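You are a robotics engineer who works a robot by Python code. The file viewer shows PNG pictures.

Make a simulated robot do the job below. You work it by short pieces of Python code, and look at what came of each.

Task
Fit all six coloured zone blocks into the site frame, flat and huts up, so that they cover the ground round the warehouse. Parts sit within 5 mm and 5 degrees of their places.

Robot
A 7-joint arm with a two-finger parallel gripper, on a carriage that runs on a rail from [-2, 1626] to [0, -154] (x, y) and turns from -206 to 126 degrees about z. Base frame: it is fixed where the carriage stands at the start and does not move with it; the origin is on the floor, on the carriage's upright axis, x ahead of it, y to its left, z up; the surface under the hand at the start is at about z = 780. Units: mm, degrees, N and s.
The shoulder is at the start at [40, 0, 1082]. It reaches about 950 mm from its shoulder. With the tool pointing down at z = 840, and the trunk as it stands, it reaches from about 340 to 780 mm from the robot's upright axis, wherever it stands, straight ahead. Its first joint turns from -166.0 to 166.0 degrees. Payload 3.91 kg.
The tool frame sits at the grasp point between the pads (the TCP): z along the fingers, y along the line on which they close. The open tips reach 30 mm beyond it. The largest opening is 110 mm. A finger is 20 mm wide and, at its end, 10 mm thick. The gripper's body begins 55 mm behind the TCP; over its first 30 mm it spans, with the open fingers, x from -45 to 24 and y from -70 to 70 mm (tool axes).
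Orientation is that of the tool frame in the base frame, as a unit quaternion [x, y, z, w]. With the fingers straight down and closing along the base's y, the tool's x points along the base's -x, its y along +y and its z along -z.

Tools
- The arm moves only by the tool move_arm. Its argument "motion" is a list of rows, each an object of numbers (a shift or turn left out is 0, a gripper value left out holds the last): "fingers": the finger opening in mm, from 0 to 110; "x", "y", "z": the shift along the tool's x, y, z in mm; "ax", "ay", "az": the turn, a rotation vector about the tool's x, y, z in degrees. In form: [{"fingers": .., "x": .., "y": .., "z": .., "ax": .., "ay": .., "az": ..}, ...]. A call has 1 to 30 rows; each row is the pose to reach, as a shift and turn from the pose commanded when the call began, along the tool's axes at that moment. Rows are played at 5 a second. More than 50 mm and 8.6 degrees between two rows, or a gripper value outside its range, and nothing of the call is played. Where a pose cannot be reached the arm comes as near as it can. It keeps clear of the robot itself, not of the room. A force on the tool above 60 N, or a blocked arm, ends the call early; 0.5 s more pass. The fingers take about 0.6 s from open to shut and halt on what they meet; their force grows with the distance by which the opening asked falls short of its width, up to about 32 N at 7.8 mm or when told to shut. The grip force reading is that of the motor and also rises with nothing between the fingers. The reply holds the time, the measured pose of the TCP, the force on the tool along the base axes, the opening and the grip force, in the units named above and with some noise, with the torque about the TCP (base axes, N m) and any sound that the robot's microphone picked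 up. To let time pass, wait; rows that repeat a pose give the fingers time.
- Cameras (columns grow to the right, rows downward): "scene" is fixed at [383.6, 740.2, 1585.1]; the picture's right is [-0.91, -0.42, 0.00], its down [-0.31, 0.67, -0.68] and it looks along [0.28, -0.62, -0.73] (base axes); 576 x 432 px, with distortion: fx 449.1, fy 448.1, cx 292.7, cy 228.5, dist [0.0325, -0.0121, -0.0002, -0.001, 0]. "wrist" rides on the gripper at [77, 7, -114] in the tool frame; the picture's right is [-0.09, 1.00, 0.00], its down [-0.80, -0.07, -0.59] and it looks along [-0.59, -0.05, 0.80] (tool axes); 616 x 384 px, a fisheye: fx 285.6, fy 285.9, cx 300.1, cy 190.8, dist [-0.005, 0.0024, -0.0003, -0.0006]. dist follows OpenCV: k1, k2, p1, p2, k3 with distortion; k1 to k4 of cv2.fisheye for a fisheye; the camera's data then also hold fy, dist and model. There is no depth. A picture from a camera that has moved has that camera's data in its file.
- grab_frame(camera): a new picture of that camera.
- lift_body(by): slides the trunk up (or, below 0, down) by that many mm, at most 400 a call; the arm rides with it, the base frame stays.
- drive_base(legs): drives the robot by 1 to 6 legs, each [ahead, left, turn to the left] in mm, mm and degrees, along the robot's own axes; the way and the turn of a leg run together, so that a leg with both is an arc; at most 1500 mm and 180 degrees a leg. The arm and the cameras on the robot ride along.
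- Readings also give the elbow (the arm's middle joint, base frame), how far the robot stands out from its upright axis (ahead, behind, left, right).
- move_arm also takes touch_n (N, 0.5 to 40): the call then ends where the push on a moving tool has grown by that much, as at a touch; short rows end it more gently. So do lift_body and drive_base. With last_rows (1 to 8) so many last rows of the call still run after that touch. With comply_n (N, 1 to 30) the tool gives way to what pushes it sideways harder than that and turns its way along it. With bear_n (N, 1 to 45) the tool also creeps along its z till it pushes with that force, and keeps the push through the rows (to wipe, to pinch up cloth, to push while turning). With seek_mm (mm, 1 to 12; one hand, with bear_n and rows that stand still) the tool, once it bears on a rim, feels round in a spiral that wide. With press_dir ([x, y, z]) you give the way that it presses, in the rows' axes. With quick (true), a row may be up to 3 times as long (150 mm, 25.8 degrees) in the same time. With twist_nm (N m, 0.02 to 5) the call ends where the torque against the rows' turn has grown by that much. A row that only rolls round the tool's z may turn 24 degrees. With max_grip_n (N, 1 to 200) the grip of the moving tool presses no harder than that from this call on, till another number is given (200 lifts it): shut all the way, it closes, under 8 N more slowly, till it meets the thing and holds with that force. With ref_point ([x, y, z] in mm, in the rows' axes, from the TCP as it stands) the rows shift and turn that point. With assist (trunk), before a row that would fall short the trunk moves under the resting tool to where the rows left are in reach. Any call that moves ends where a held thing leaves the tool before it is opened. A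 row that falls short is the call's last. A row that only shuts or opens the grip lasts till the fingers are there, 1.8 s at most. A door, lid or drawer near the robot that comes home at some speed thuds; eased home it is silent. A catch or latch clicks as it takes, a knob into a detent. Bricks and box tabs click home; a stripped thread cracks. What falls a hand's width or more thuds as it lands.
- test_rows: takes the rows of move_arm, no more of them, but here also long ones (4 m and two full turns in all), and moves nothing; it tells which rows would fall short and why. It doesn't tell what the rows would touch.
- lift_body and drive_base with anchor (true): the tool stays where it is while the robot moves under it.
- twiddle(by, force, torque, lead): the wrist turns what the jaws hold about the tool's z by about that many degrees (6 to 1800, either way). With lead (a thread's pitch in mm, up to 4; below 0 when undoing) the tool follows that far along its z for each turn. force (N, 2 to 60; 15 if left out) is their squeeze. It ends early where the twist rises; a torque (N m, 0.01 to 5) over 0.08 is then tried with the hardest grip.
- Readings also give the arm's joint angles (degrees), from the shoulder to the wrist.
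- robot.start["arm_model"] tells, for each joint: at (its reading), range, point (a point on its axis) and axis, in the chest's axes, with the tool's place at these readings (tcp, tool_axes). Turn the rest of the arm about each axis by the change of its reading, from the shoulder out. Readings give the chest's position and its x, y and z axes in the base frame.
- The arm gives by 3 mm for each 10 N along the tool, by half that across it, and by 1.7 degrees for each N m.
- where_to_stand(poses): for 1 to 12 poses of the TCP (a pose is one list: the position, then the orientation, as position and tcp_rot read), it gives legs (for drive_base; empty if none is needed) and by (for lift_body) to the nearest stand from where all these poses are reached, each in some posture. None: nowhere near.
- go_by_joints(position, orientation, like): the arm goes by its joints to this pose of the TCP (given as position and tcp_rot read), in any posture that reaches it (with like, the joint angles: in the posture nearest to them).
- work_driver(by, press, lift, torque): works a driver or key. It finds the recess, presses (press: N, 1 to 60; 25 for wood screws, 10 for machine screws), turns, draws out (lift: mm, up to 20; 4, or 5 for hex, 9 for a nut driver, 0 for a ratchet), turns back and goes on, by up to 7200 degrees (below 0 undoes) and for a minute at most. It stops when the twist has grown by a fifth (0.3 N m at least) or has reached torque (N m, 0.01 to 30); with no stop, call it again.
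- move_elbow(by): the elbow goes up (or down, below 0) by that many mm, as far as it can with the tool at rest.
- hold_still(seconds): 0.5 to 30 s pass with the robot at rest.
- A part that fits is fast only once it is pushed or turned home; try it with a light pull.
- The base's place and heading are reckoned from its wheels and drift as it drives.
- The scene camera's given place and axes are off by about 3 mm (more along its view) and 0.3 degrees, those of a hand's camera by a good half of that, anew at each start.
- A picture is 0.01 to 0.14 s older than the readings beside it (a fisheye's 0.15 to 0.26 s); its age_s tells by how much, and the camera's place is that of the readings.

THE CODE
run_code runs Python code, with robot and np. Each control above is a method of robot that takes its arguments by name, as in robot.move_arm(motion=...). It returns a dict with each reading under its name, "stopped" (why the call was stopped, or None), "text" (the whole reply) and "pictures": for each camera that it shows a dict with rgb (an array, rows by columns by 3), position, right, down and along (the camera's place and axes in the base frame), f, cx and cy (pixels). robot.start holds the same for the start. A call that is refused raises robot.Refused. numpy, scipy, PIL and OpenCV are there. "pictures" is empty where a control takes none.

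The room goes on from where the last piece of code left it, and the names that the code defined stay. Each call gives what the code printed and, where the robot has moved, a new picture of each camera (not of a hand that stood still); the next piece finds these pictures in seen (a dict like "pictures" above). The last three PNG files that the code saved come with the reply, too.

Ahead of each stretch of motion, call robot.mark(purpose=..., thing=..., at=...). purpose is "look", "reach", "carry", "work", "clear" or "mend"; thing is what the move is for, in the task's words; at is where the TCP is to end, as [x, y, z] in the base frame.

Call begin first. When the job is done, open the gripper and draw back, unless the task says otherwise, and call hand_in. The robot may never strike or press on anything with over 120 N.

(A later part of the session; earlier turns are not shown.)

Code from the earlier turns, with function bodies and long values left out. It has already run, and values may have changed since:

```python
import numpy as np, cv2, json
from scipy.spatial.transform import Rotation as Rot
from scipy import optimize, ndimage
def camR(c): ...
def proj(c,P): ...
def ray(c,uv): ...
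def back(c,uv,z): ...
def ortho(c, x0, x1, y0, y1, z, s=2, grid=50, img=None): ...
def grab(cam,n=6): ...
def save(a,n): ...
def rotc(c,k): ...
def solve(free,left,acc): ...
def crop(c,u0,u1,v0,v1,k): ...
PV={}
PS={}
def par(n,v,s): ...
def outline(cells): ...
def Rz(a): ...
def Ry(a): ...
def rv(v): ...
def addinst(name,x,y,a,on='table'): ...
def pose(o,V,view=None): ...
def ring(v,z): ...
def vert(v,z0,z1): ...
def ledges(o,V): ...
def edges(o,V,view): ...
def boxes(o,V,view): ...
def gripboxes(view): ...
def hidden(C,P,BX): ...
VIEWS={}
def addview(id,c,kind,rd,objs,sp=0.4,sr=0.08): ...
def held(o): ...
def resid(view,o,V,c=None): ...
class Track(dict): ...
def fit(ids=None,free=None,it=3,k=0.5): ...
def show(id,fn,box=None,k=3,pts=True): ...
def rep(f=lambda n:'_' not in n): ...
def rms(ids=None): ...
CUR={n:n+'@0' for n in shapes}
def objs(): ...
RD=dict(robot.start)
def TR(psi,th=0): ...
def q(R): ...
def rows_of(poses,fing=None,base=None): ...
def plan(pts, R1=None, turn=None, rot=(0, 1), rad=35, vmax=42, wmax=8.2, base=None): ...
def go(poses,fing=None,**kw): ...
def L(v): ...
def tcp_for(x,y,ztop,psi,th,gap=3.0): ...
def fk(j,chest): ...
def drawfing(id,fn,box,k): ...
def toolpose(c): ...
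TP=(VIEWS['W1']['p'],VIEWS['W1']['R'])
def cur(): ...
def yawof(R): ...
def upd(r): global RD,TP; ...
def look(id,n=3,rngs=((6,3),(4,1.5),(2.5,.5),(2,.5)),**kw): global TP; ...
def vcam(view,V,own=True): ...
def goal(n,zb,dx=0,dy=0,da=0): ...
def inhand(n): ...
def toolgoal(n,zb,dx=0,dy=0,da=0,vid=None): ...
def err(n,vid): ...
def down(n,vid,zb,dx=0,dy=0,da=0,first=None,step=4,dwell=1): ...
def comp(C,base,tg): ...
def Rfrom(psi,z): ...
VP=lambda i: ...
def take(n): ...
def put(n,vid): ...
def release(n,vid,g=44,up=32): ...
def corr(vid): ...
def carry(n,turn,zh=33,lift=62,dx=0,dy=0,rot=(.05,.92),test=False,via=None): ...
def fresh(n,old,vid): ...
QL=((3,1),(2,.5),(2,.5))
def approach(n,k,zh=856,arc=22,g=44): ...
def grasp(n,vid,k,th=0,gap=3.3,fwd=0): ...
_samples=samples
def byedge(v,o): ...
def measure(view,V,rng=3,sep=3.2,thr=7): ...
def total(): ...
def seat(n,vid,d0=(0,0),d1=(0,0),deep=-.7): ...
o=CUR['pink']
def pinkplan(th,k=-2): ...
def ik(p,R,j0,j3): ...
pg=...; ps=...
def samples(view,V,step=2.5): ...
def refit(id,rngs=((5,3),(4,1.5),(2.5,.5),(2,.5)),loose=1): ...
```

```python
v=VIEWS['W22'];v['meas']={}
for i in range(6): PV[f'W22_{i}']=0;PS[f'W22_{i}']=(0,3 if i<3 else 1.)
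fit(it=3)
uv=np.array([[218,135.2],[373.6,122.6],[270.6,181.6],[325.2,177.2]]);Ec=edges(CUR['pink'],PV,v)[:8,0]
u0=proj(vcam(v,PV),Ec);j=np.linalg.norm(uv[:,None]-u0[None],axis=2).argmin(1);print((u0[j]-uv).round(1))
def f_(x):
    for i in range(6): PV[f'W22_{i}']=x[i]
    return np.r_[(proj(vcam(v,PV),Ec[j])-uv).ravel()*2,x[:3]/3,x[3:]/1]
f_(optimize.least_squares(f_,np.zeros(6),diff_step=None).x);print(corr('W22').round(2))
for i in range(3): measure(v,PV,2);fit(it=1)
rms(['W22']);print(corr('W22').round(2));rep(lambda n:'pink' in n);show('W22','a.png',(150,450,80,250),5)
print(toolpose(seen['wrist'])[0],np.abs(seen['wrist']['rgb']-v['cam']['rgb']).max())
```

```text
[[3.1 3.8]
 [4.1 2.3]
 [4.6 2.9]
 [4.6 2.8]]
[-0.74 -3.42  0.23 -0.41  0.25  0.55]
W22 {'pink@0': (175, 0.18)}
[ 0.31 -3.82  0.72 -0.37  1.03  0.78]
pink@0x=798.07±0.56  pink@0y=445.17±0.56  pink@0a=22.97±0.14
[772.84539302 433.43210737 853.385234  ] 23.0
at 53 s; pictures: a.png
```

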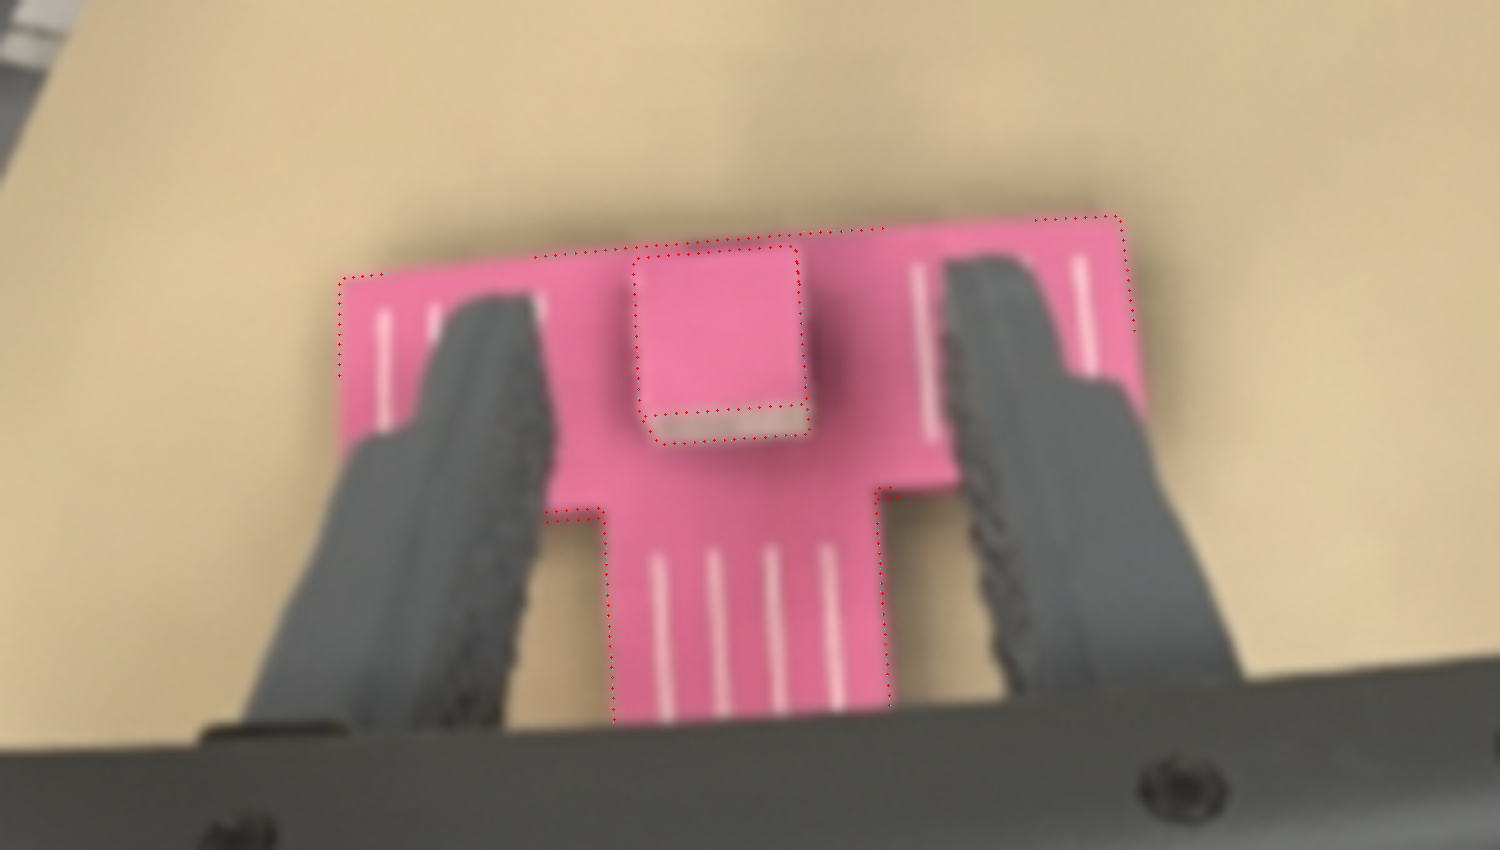

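```python
_,pg,Rg=pinkplan(-44);pg=pg+[0,.7,0]
ps=plan([pg],Rg);go(ps+ps[-1:],40)
look('W23',rngs=((4,2),(3,1),(2,.5)));show('W23','a.png',(150,450,80,250),5)
e=corr('W23');print((np.array([PV[o+'x'],PV[o+'y'],PV['zt']+PV['t']])-TP[0]-e[:3])@Rz(PV[o+'a']))
```

```text
t 54.1 stop None p [784.54 440.21 821.82] [784.0, 439.3, 822.5] psi -157.11 z [ 0.6391  0.2729 -0.7191] F [0.1, -0.2, 0.7] T [-0.05, 0.01, -0.02] g 39.7 0.0 J [-45.6, 91.4, -60.7, 31.7, 73.5, 30.4, 168.7] chest [-0.3, 0.4, 1083.0]
W23 {'frame': (3, 0.17), 'pink@0': (195, 0.19)}
  tool [784.54 440.21 821.82] view corr [np.float64(-0.1), np.float64(-0.57), np.float64(2.75), np.float64(-0.08), np.float64(0.09), np.float64(0.03)]
[ 1.49139773e+01  1.58516174e-02 -3.53517865e+01]
at 54 s; pictures: scene, wrist, a.png
```

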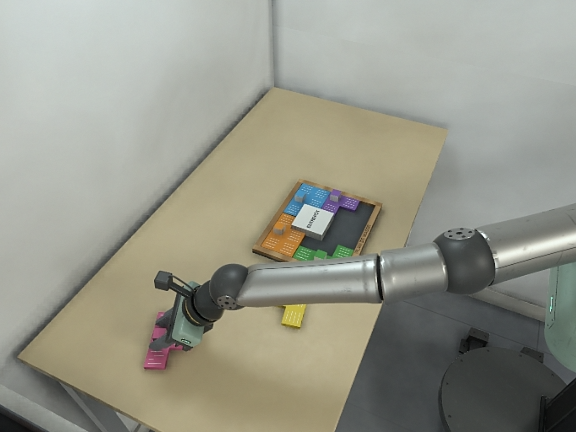

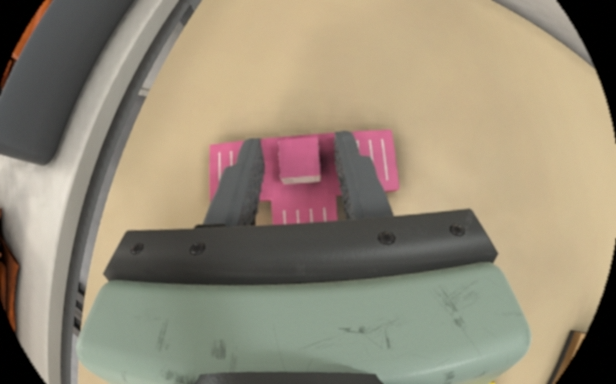

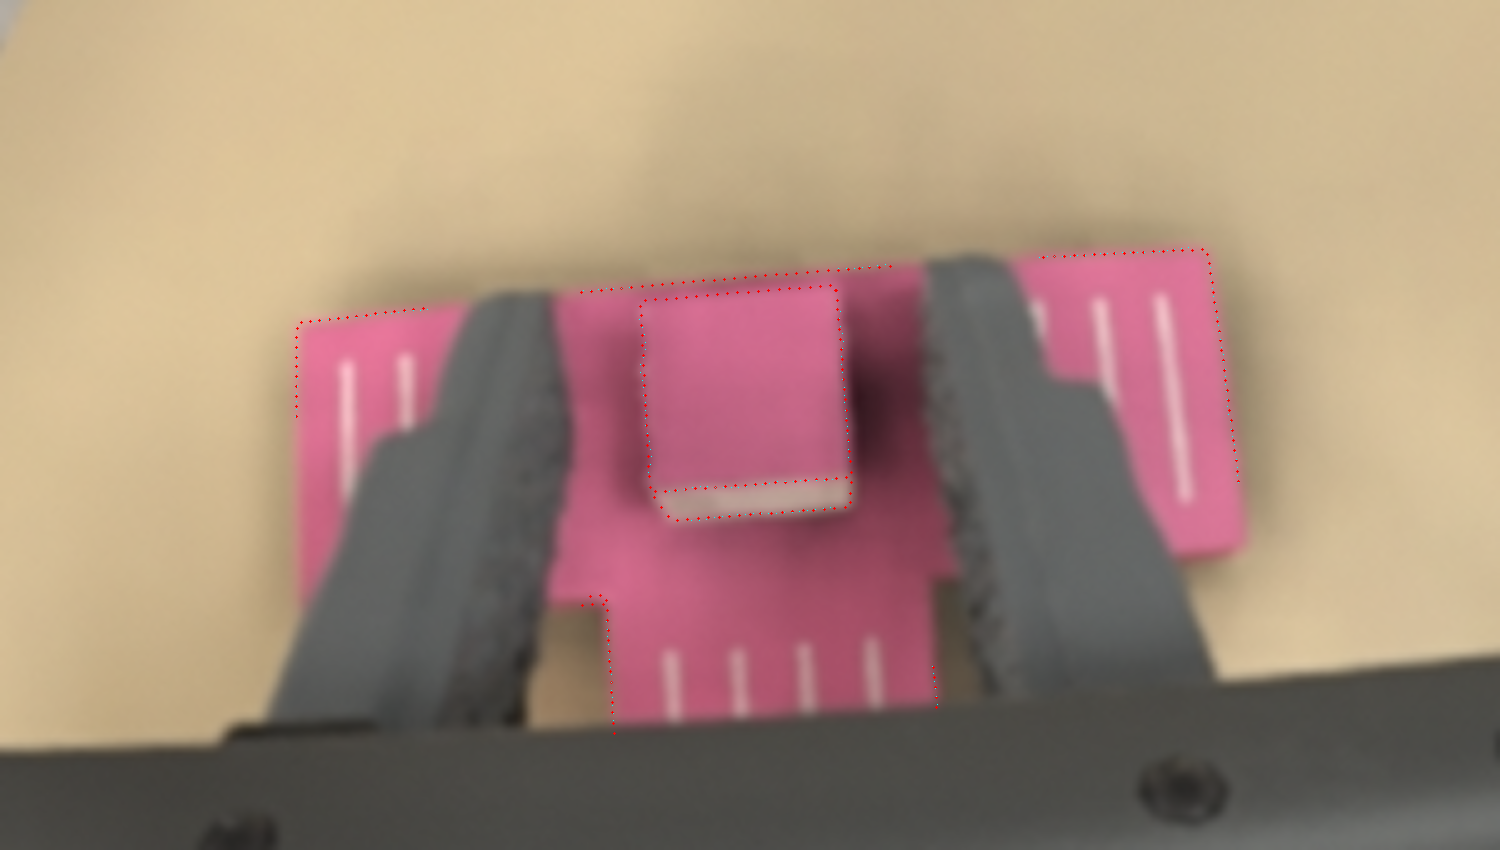

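```python
PS['W23_2']=(0,3);VIEWS['W23']['meas'].pop('frame',None);VIEWS['W23']['skip']=['frame']
upd(robot.move_arm(motion=[{'fingers':0}]))
h=take('pink');PS[h+'z']=(0,1.5);look('W24',rngs=((4,2),(3,1),(2,.5),(2,.5)));rep(lambda n:'pink' in n);show('W24','a.png',(150,450,80,250),5)
p0,_=cur()
ps=carry('pink',157,zh=24,lift=66,via=[p0+[-22,-10,66]],dy=1.5,rot=(.05,.88),test=True);print(robot.test_rows(motion=rows_of(ps))['text'])
```

```text
t 54.7 stop None p [785.7  440.28 822.58] [785.5, 439.4, 822.6] psi -156.62 z [ 0.6388  0.2742 -0.7188] F [-1.1, 0.5, 0.4] T [-0.1, -0.01, 0.0] g 21.0 31.7 J [-45.4, 91.4, -60.7, 31.3, 73.3, 30.5, 168.4] chest [-0.3, 0.4, 1083.0]
W24 {'pink@h14': (174, 0.16)}
  tool [785.7  440.28 822.58] view corr [np.float64(0.0), np.float64(0.0), np.float64(0.0), np.float64(0.0), np.float64(0.0), np.float64(0.0)]
pink@0x=798.07±0.51  pink@0y=445.36±0.50  pink@0a=22.97±0.12  pink@h14x=797.92±0.52  pink@h14y=445.78±0.36  pink@h14a=23.29±0.14  pink@h14z=-0.24±0.42  pink@h14rx=0.01±0.10  pink@h14ry=-0.02±0.09
28 aim [563.12 -21.44 846.83] [-0.6949 -0.001  -0.7191] 0.23929643800898256
every row is in reach
at 55 s; pictures: scene, wrist, a.png
```

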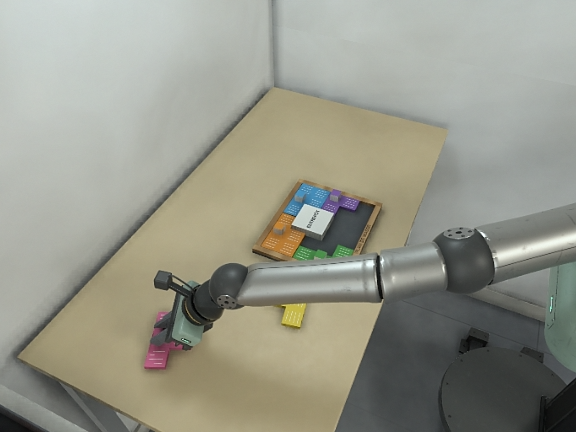

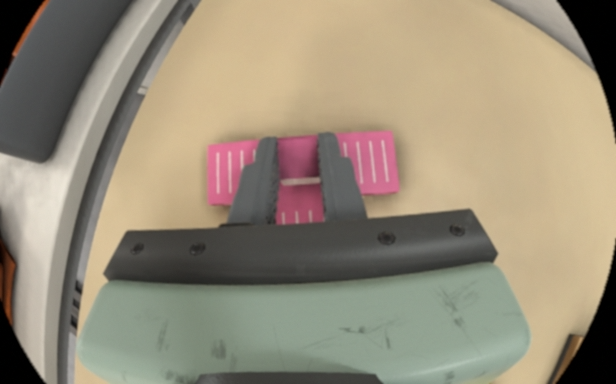

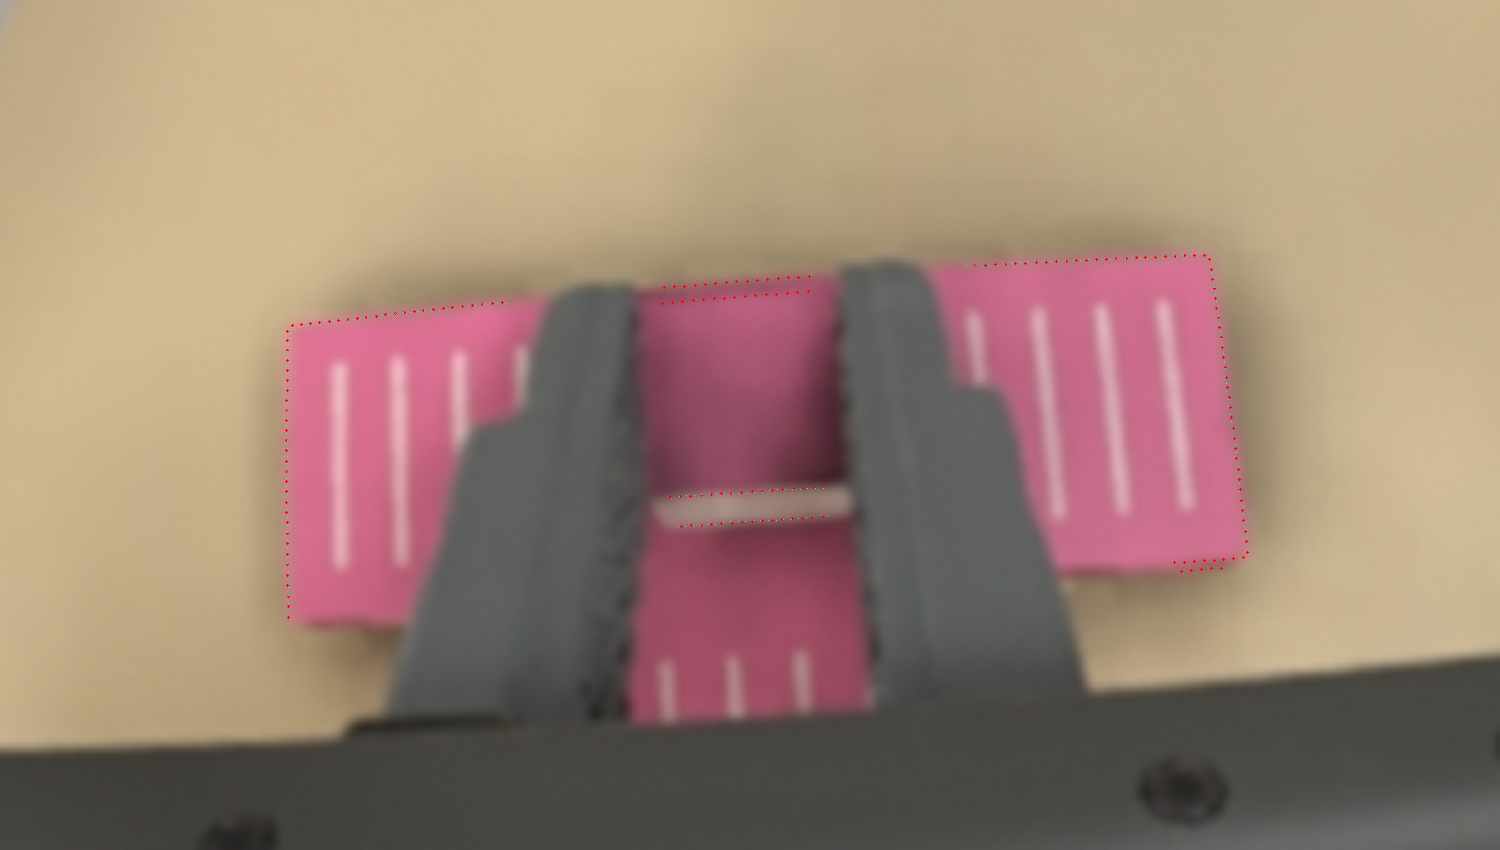

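```python
carry('pink',157,zh=33,lift=68,via=[p0+[-22,-10,68]],dy=.5,rot=(.05,.88))
look('W25',rngs=((4,2),(3,1),(2,.5),(2,.5)));fresh('pink','W24','W25');rep(lambda n:'@f' in n or n in('fx','fy','fa') or 'pink@h' in n);show('W25','a.png',(100,560,0,250),3.2)
```

```text
28 aim [563.12 -22.44 855.83] [-0.6949 -0.001  -0.7191] 0.23929643800898256
t 60.5 stop None p [561.2  -21.14 855.56] [561.5, -21.7, 855.5] psi -0.19 z [-0.6977  0.0053 -0.7163] F [-0.3, -1.0, -0.2] T [-0.01, 0.0, 0.0] g 21.0 32.6 J [-16.5, 72.1, -38.0, 63.4, 27.5, 99.0, -20.5] chest [-0.3, 0.4, 1083.2]
W25 {'frame': (177, 0.16), 'yellow@0': (171, 0.16), 'pink@h14': (168, 0.3), 'green@f13': (93, 0.13)}
  tool [561.2  -21.14 855.56] view corr [np.float64(0.04), np.float64(-0.37), np.float64(-0.95), np.float64(0.13), np.float64(-0.16), np.float64(0.13)]
W25 {'frame': (176, 0.16), 'yellow@0': (172, 0.17), 'pink@h14': (176, 0.17), 'green@f13': (93, 0.14)}
pink off its place by [-1.58  2.08 25.48] turn [ 0.23  0.09 -0.3 ]
fx=629.59±0.21  fy=36.90±0.22  fa=0.17±0.06  orange@f7x=709.64±0.21  orange@f7y=97.69±0.22  orange@f7a=180.18±0.10  blue@f9x=709.69±0.32  blue@f9y=-23.71±0.29  blue@f9a=90.21±0.31  purple@f11x=629.77±0.35  purple@f11y=-63.78±0.45  purple@f11a=270.30±0.50  green@f13x=588.67±0.27  green@f13y=137.70±0.30  green@f13a=269.94±0.23  pink@h14x=797.66±0.46  pink@h14y=445.37±0.34  pink@h14a=23.31±0.14  pink@h14z=-0.52±0.39  pink@h14rx=0.01±0.10  pink@h14ry=-0.05±0.09
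at 61 s; pictures: scene, wrist, a.png
```

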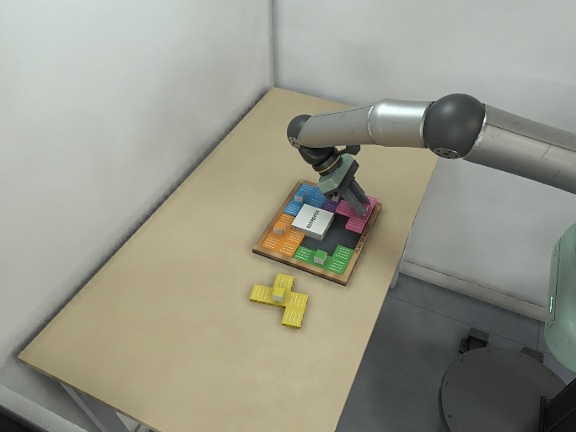

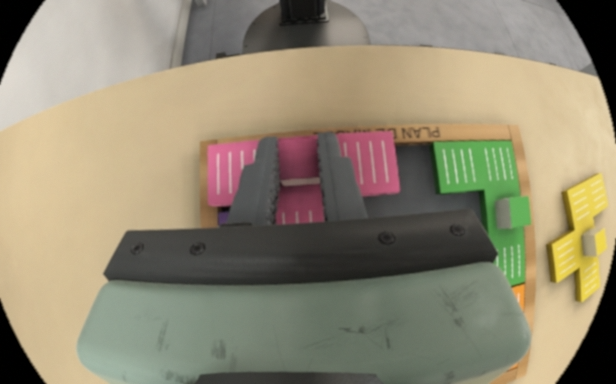

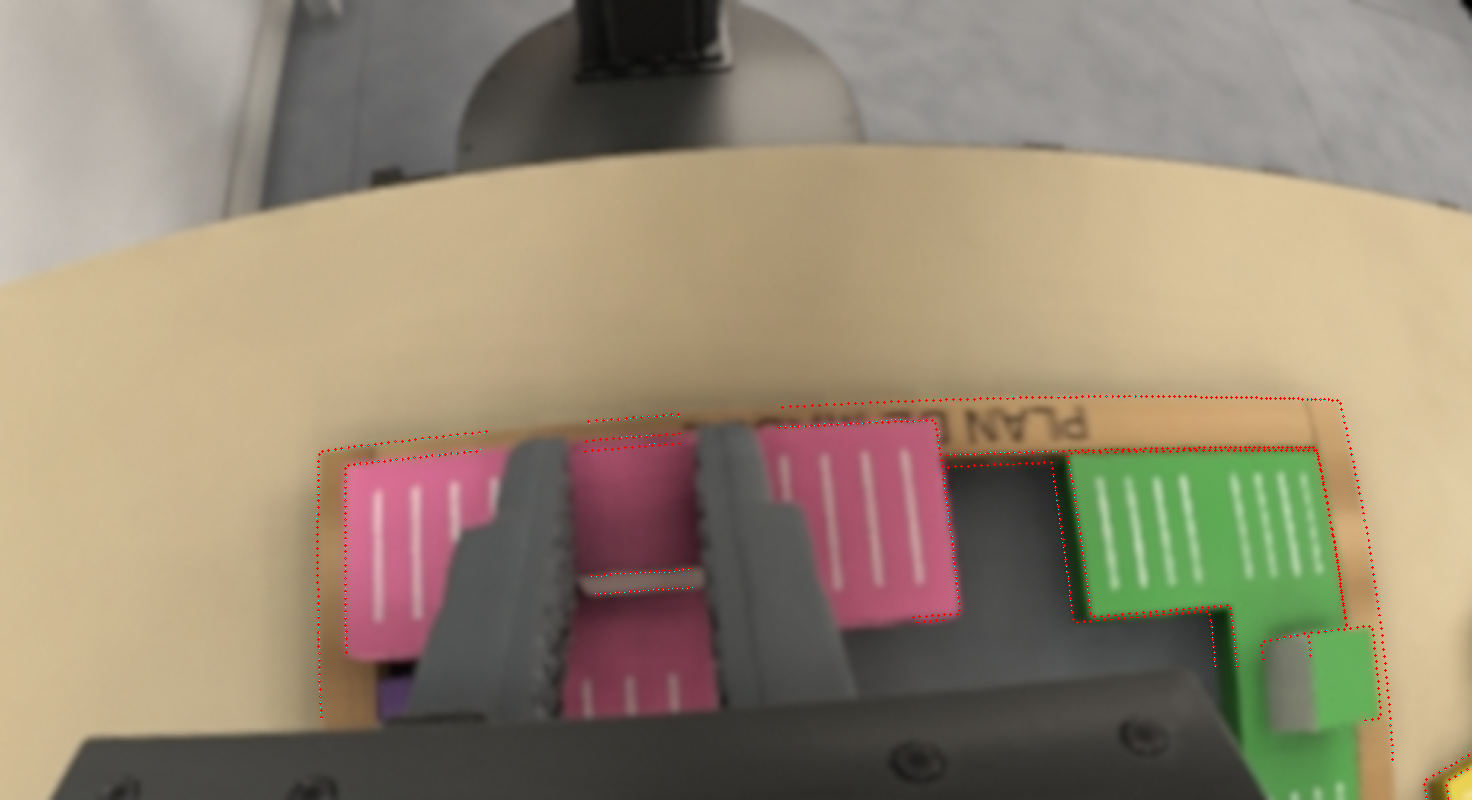

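```python
go(down('pink','W25',19.5,0,.8,first=2),touch_n=4)
look('W26',rngs=QL);err('pink','W26');show('W26','a.png',(156,616,80,300),3.2)
```

```text
aim [562.71 -22.18 843.56] psi 0.11 [-0.6966 -0.0012 -0.7174]
t 61.8 stop None p [563.75 -22.08 844.48] [562.6, -24.4, 843.3] psi 0.26 z [-0.6946 -0.003  -0.7194] F [-0.8, 0.1, -0.6] T [-0.04, -0.01, -0.01] g 21.0 31.8 J [-16.3, 73.3, -37.8, 62.6, 27.3, 98.2, -20.4] chest [-0.2, 0.4, 1083.2]
W26 {'frame': (211, 0.35), 'yellow@0': (144, 0.33), 'pink@h14': (190, 0.18), 'green@f13': (127, 0.17)}
  tool [563.75 -22.08 844.48] view corr [np.float64(-1.77), np.float64(-1.44), np.float64(-0.62), np.float64(0.08), np.float64(-0.32), np.float64(-0.24)]
pink off its place by [-0.85 -0.28 14.73] turn [-0.05 -0.31 -0.2 ]
at 62 s; pictures: scene, wrist, a.png
```

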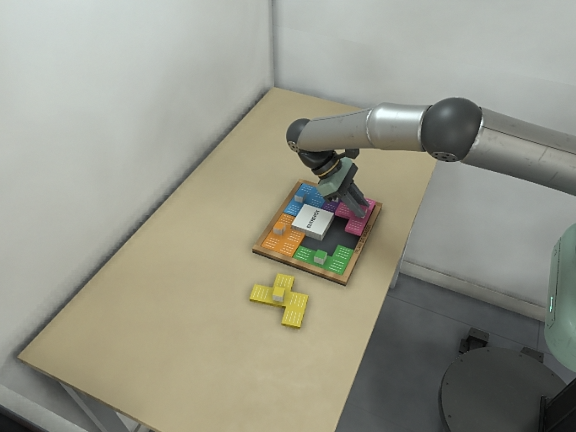

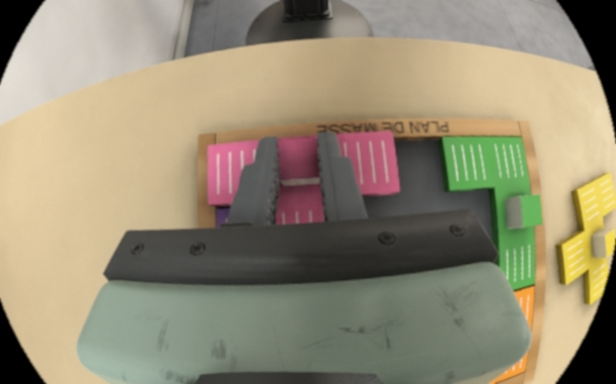

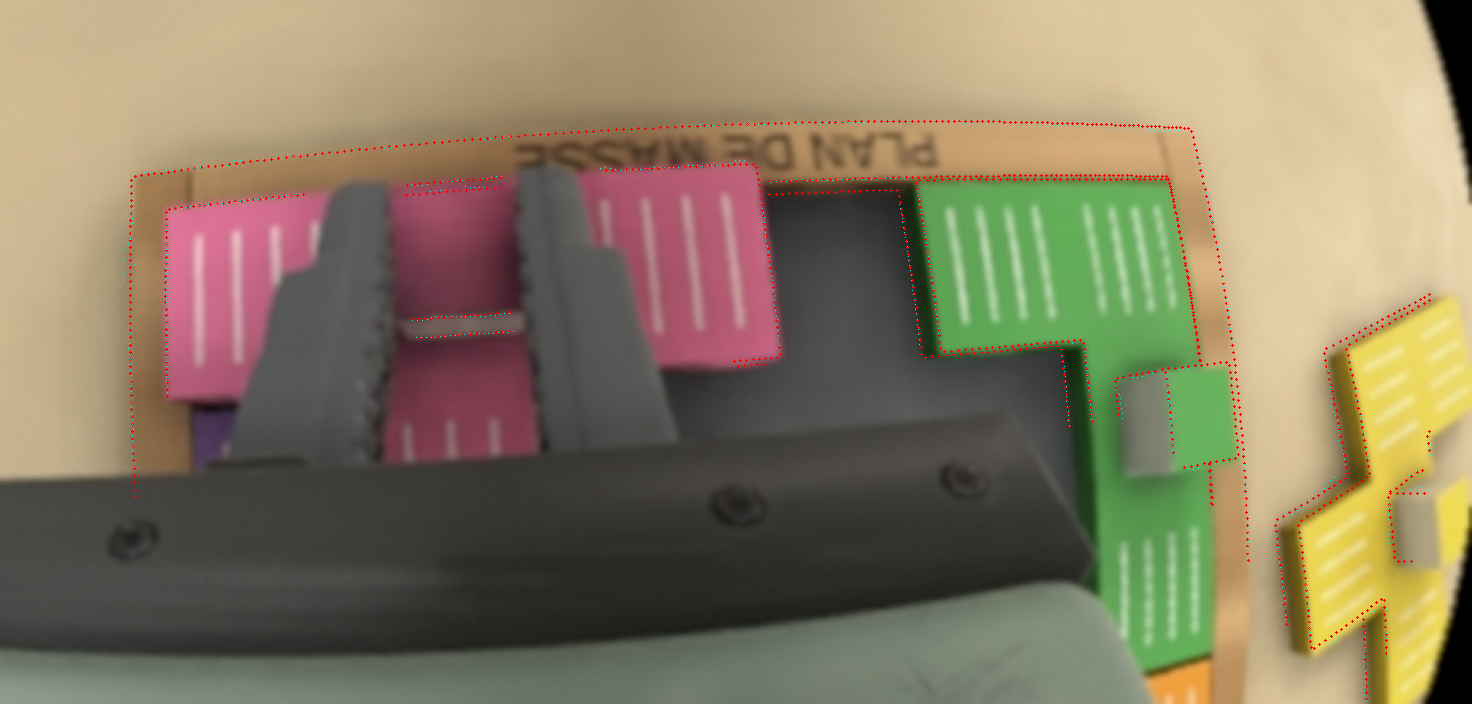

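```python
for i in range(2): measure(VIEWS['W26'],PV,2);fit(it=1)
d,a=err('pink','W26')
seat('pink','W26',(0,1.),(-.4,-.8))
look('W27',rngs=QL);err('pink','W27');show('W27','a.png',(156,616,80,300),3.2)
```

```text
pink off its place by [-0.56 -0.2  14.85] turn [-0.14 -0.07  0.14]
aim [563.97 -22.82 828.91]
t 63.1 stop None p [563.44 -23.68 830.89] [562.5, -24.0, 828.6] psi 0.26 z [-6.957e-01 -4.000e-04 -7.183e-01] F [0.2, 0.7, 1.0] T [0.0, -0.1, 0.01] g 21.0 31.9 J [-16.2, 75.1, -38.2, 61.6, 28.6, 97.9, -20.8] chest [-1.4, -0.5, 1081.8]
W27 {'frame': (231, 0.25), 'yellow@0': (128, 0.31), 'pink@h14': (76, 0.17), 'green@f13': (152, 0.14)}
  tool [563.44 -23.68 830.89] view corr [np.float64(-0.71), np.float64(-0.41), np.float64(-1.98), np.float64(0.09), np.float64(0.06), np.float64(0.13)]
pink off its place by [-0.35 -0.76 -0.29] turn [0.18 0.2  0.19]
at 63 s; pictures: scene, wrist, a.png
```

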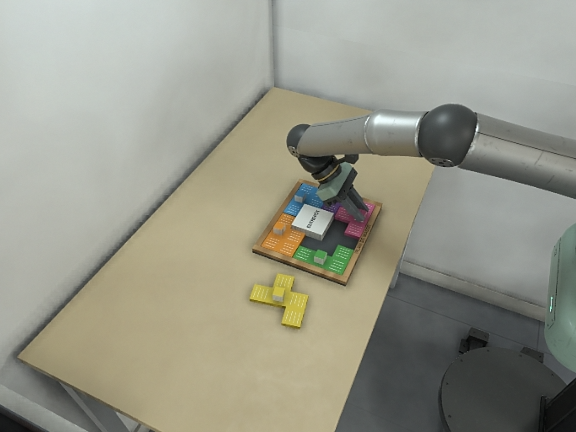

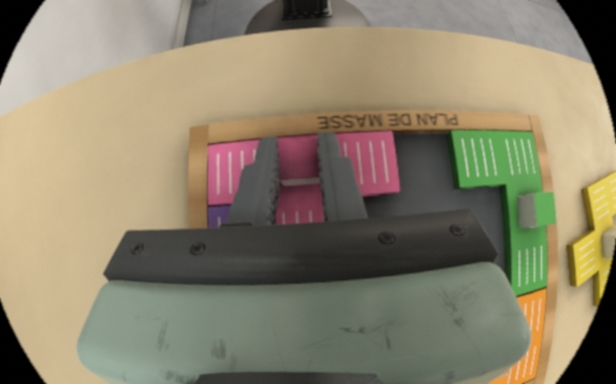

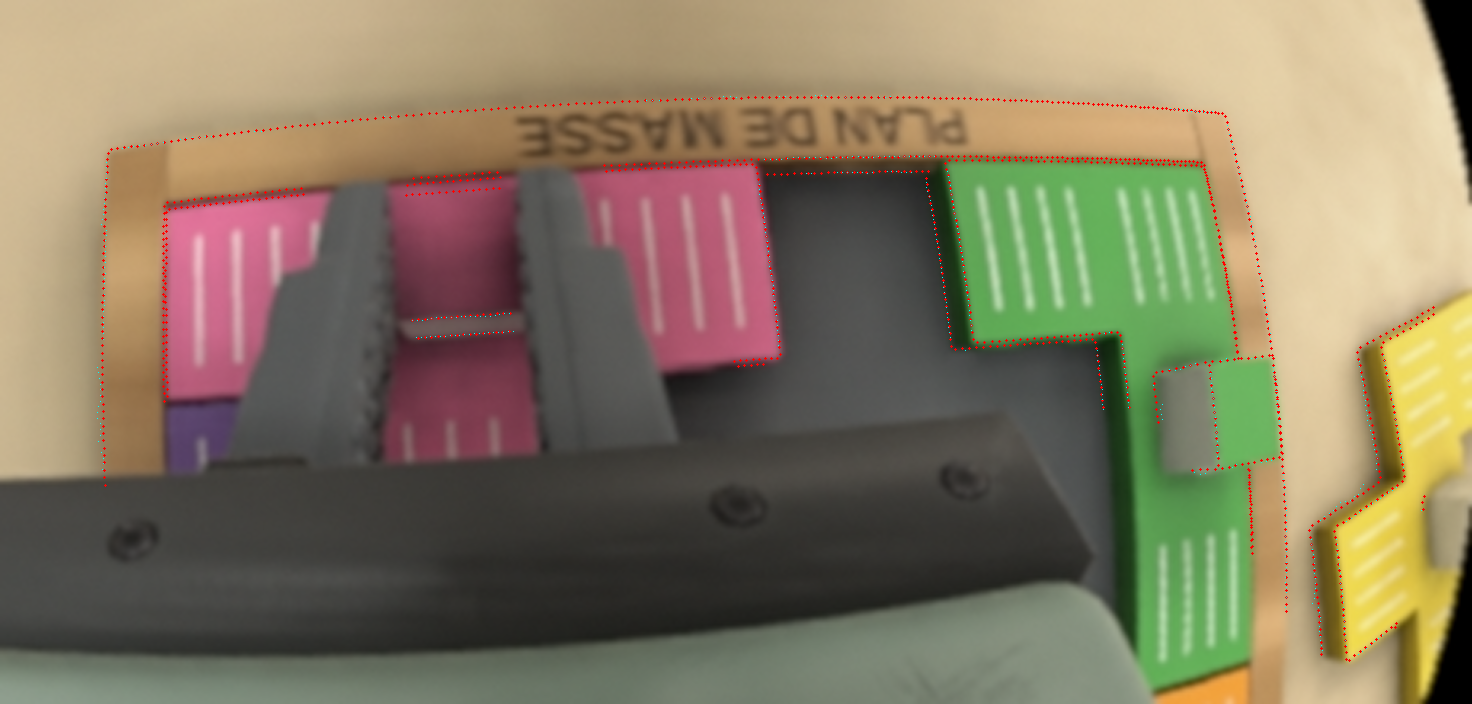

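```python
release('pink','W27',up=36)
approach('yellow',1)
look('W28',rngs=((4,2),(3,1),(2,.5),(2,.5)),sp=2,sr=.5);rep(lambda n:'yellow' in n or '@f' in n);show('W28','a.png',(0,616,0,260),2.4)
```

```text
pink off its place by [-0.35 -0.76 -0.29] turn [0.18 0.2  0.19]
t 64.4 stop None p [563.86 -21.56 867.15] [564.1, -21.2, 866.2] psi 0.45 z [-0.6946 -0.0021 -0.7194] F [-0.3, -0.5, 0.3] T [0.0, -0.02, -0.03] g 44.0 0.1 J [-16.8, 71.2, -38.6, 63.4, 27.0, 99.8, -21.0] chest [-1.2, -0.5, 1081.7]
t 67.9 stop None p [630.65 260.54 853.49] [631.6, 259.1, 852.7] psi 100.73 z [-0.0039 -0.0045 -1.    ] F [0.1, 0.4, 0.2] T [-0.01, -0.01, -0.01] g 44.0 0.0 J [-32.7, 59.0, -16.0, 70.5, 17.1, 53.0, -87.0] chest [-1.4, -0.3, 1081.8]
W28 {'frame': (15, 0.51), 'yellow@0': (391, 0.16)}
  tool [630.65 260.54 853.49] view corr [np.float64(1.46), np.float64(-1.86), np.float64(-1.23), np.float64(0.24), np.float64(0.07), np.float64(-0.2)]
yellow@0x=631.24±0.30  yellow@0y=261.95±0.28  yellow@0a=10.78±0.08  orange@f7x=709.67±0.21  orange@f7y=97.70±0.22  orange@f7a=180.18±0.09  blue@f9x=709.72±0.31  blue@f9y=-23.69±0.28  blue@f9a=90.24±0.31  purple@f11x=629.78±0.34  purple@f11y=-63.78±0.44  purple@f11a=270.29±0.50  green@f13x=588.83±0.24  green@f13y=137.70±0.27  green@f13a=270.00±0.13  pink@f15x=549.51±0.60  pink@f15y=-24.04±0.60  pink@f15a=180.35±0.60
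at 68 s; pictures: scene, wrist, a.png
```

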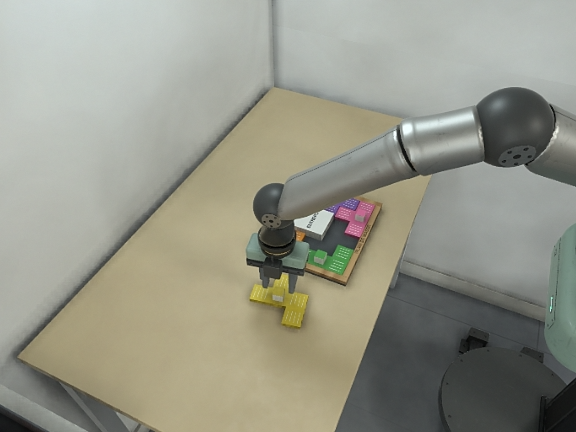

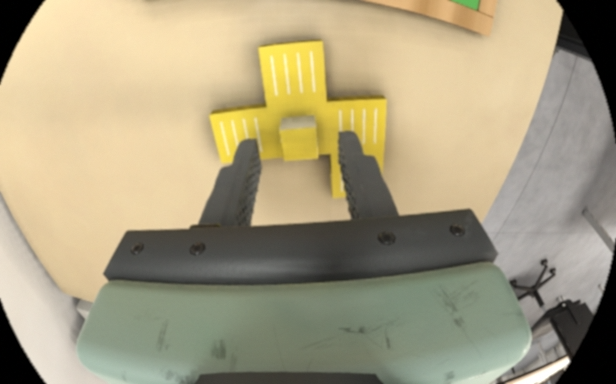

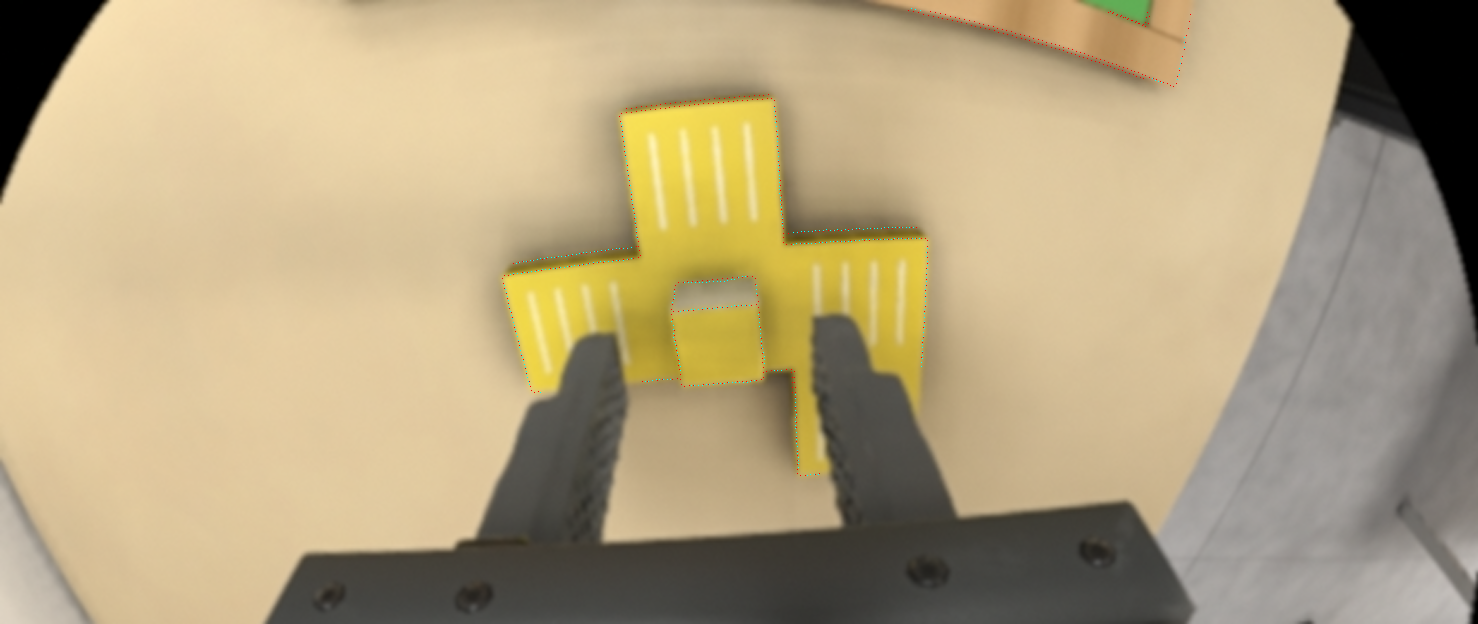

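```python
for i in range(6): PV[f'W28_{i}']*=.6
grasp('yellow','W28',1,gap=3.0)
assert 19<RD['grip_width']<23
fit(it=1)
h=take('yellow');PS[h+'z']=(0,1.2);look('W29',rngs=((4,2),(3,1),(2,.5),(2,.5)));rep(lambda n:'yellow' in n);show('W29','b.png',(100,560,0,250),2)
assert 1.48*np.median(np.abs(resid(VIEWS['W29'],h,PV)))<.45 and len(VIEWS['W29']['meas'][h][0])>150
carry('yellow',-101,zh=34,lift=60,dx=-.2,dy=.2,rot=(.08,.85))
look('W30',rngs=((4,2),(3,1),(2,.5),(2,.5)));fresh('yellow','W29','W30');rep(lambda n:'@f' in n or n in('fx','fy','fa'));show('W30','a.png',(70,530,0,250),3.2)
```

```text
aim [630.36 263.07 823.5 ]
t 69.4 stop None p [633.03 262.74 823.4 ] [632.5, 262.7, 822.4] psi 100.53 z [ 0.0015 -0.0012 -1.    ] F [1.2, -0.1, -0.1] T [0.04, -0.01, 0.01] g 21.1 31.8 J [-32.3, 61.7, -15.1, 70.2, 17.3, 50.0, -86.8] chest [-1.3, -0.5, 1081.8]
W29 {'frame': (18, 0.85), 'yellow@h16': (397, 0.18)}
  tool [633.03 262.74 823.4 ] view corr [np.float64(-0.24), np.float64(0.62), np.float64(0.26), np.float64(0.13), np.float64(0.08), np.float64(0.34)]
yellow@0x=631.28±0.29  yellow@0y=261.89±0.27  yellow@0a=10.79±0.08  yellow@h16x=633.09±0.27  yellow@h16y=262.79±0.25  yellow@h16a=10.72±0.08  yellow@h16z=0.73±0.24  yellow@h16rx=-0.06±0.09  yellow@h16ry=0.03±0.08
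20 aim [589.35  57.09 856.66] [-5.0e-04 -2.1e-03 -1.0e+00] -0.03516023685760919
t 73.7 stop None p [589.25  56.25 855.04] [588.9, 55.6, 854.3] psi 0.36 z [-3.4e-03 -3.0e-04 -1.0e+00] F [-0.5, 0.6, -0.4] T [-0.01, -0.03, -0.03] g 21.1 31.7 J [-31.3, 52.3, -36.4, 95.8, 40.5, 46.0, -24.1] chest [-1.3, -0.5, 1081.3]
W30 {'frame': (405, 0.19), 'yellow@h16': (316, 0.32), 'pink@f15': (128, 0.27), 'purple@f11': (66, 0.43), 'green@f13': (119, 0.26)}
  tool [589.25  56.25 855.04] view corr [np.float64(-0.01), np.float64(-0.01), np.float64(0.5), np.float64(-0.02), np.float64(0.15), np.float64(0.07)]
W30 {'frame': (405, 0.19), 'yellow@h16': (317, 0.28), 'pink@f15': (128, 0.28), 'purple@f11': (66, 0.43), 'green@f13': (119, 0.25)}
yellow off its place by [-0.53 -0.53 27.15] turn [0.15 0.29 0.51]
fx=629.60±0.19  fy=36.93±0.19  fa=0.15±0.06  orange@f7x=709.67±0.20  orange@f7y=97.67±0.20  orange@f7a=180.16±0.09  blue@f9x=709.68±0.31  blue@f9y=-23.70±0.28  blue@f9a=90.18±0.31  purple@f11x=630.06±0.26  purple@f11y=-63.97±0.25  purple@f11a=270.39±0.34  green@f13x=588.90±0.22  green@f13y=137.71±0.23  green@f13a=269.80±0.11  pink@f15x=549.50±0.23  pink@f15y=-24.24±0.26  pink@f15a=180.68±0.16
at 74 s; pictures: scene, wrist, b.png, a.png
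```

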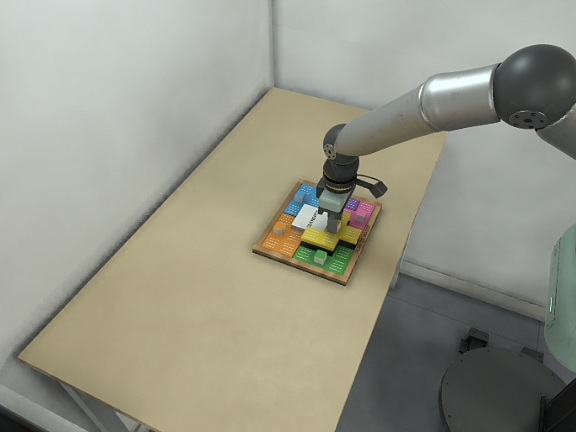

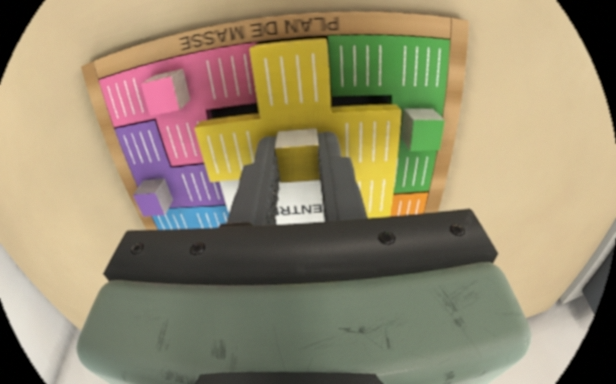

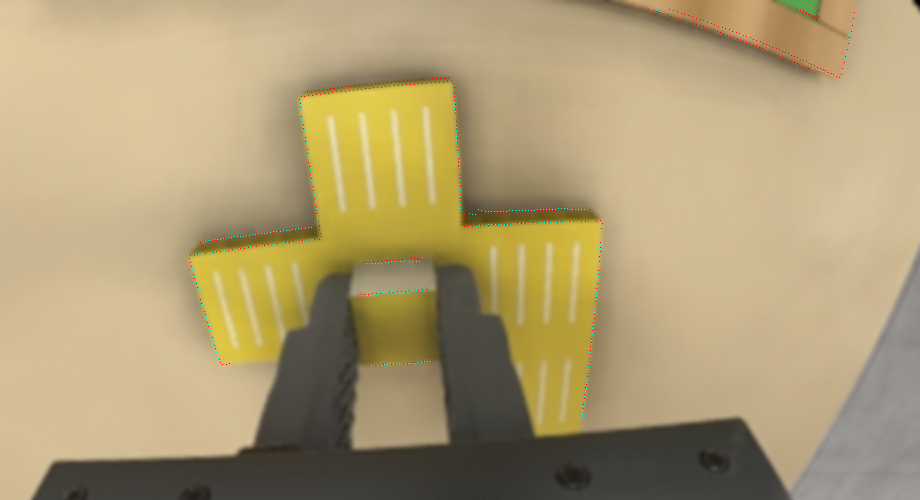

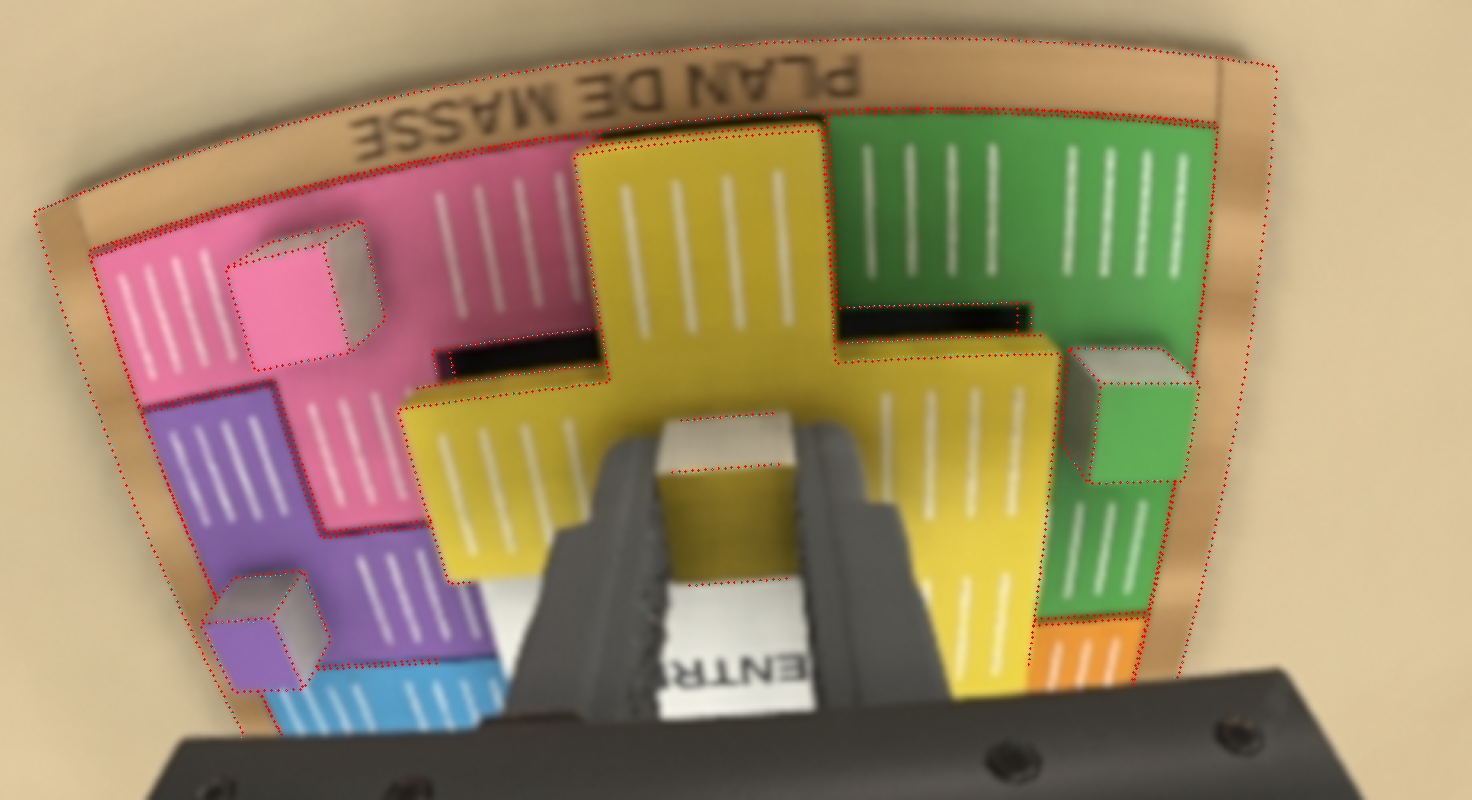

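```python
go(down('yellow','W30',19.5,-.2,.2,first=2),touch_n=4)
look('W31',rngs=QL+((2,.5),));err('yellow','W31');show('W31','a.png',(70,530,0,250),3.2)
```

```text
aim [589.36  57.09 841.38] psi -0.15 [ 0.0016 -0.0029 -1.    ]
t 75.1 stop None p [589.58  56.09 842.61] [588.7, 56.3, 842.0] psi -0.37 z [ 0.0038 -0.0028 -1.    ] F [-0.7, -0.2, -0.9] T [0.02, 0.01, -0.02] g 21.1 32.1 J [-30.9, 53.5, -35.6, 95.7, 41.4, 44.4, -23.9] chest [-1.3, -0.5, 1081.3]
W31 {'frame': (342, 0.2), 'yellow@h16': (332, 0.26), 'pink@f15': (119, 0.29), 'purple@f11': (66, 0.36), 'green@f13': (153, 0.28)}
  tool [589.58  56.09 842.61] view corr [np.float64(-0.54), np.float64(0.04), np.float64(0.3), np.float64(-0.04), np.float64(0.11), np.float64(0.07)]
yellow off its place by [-0.4  -0.8  14.55] turn [-0.04 -0.16 -0.25]
at 75 s; pictures: scene, wrist, a.png
```

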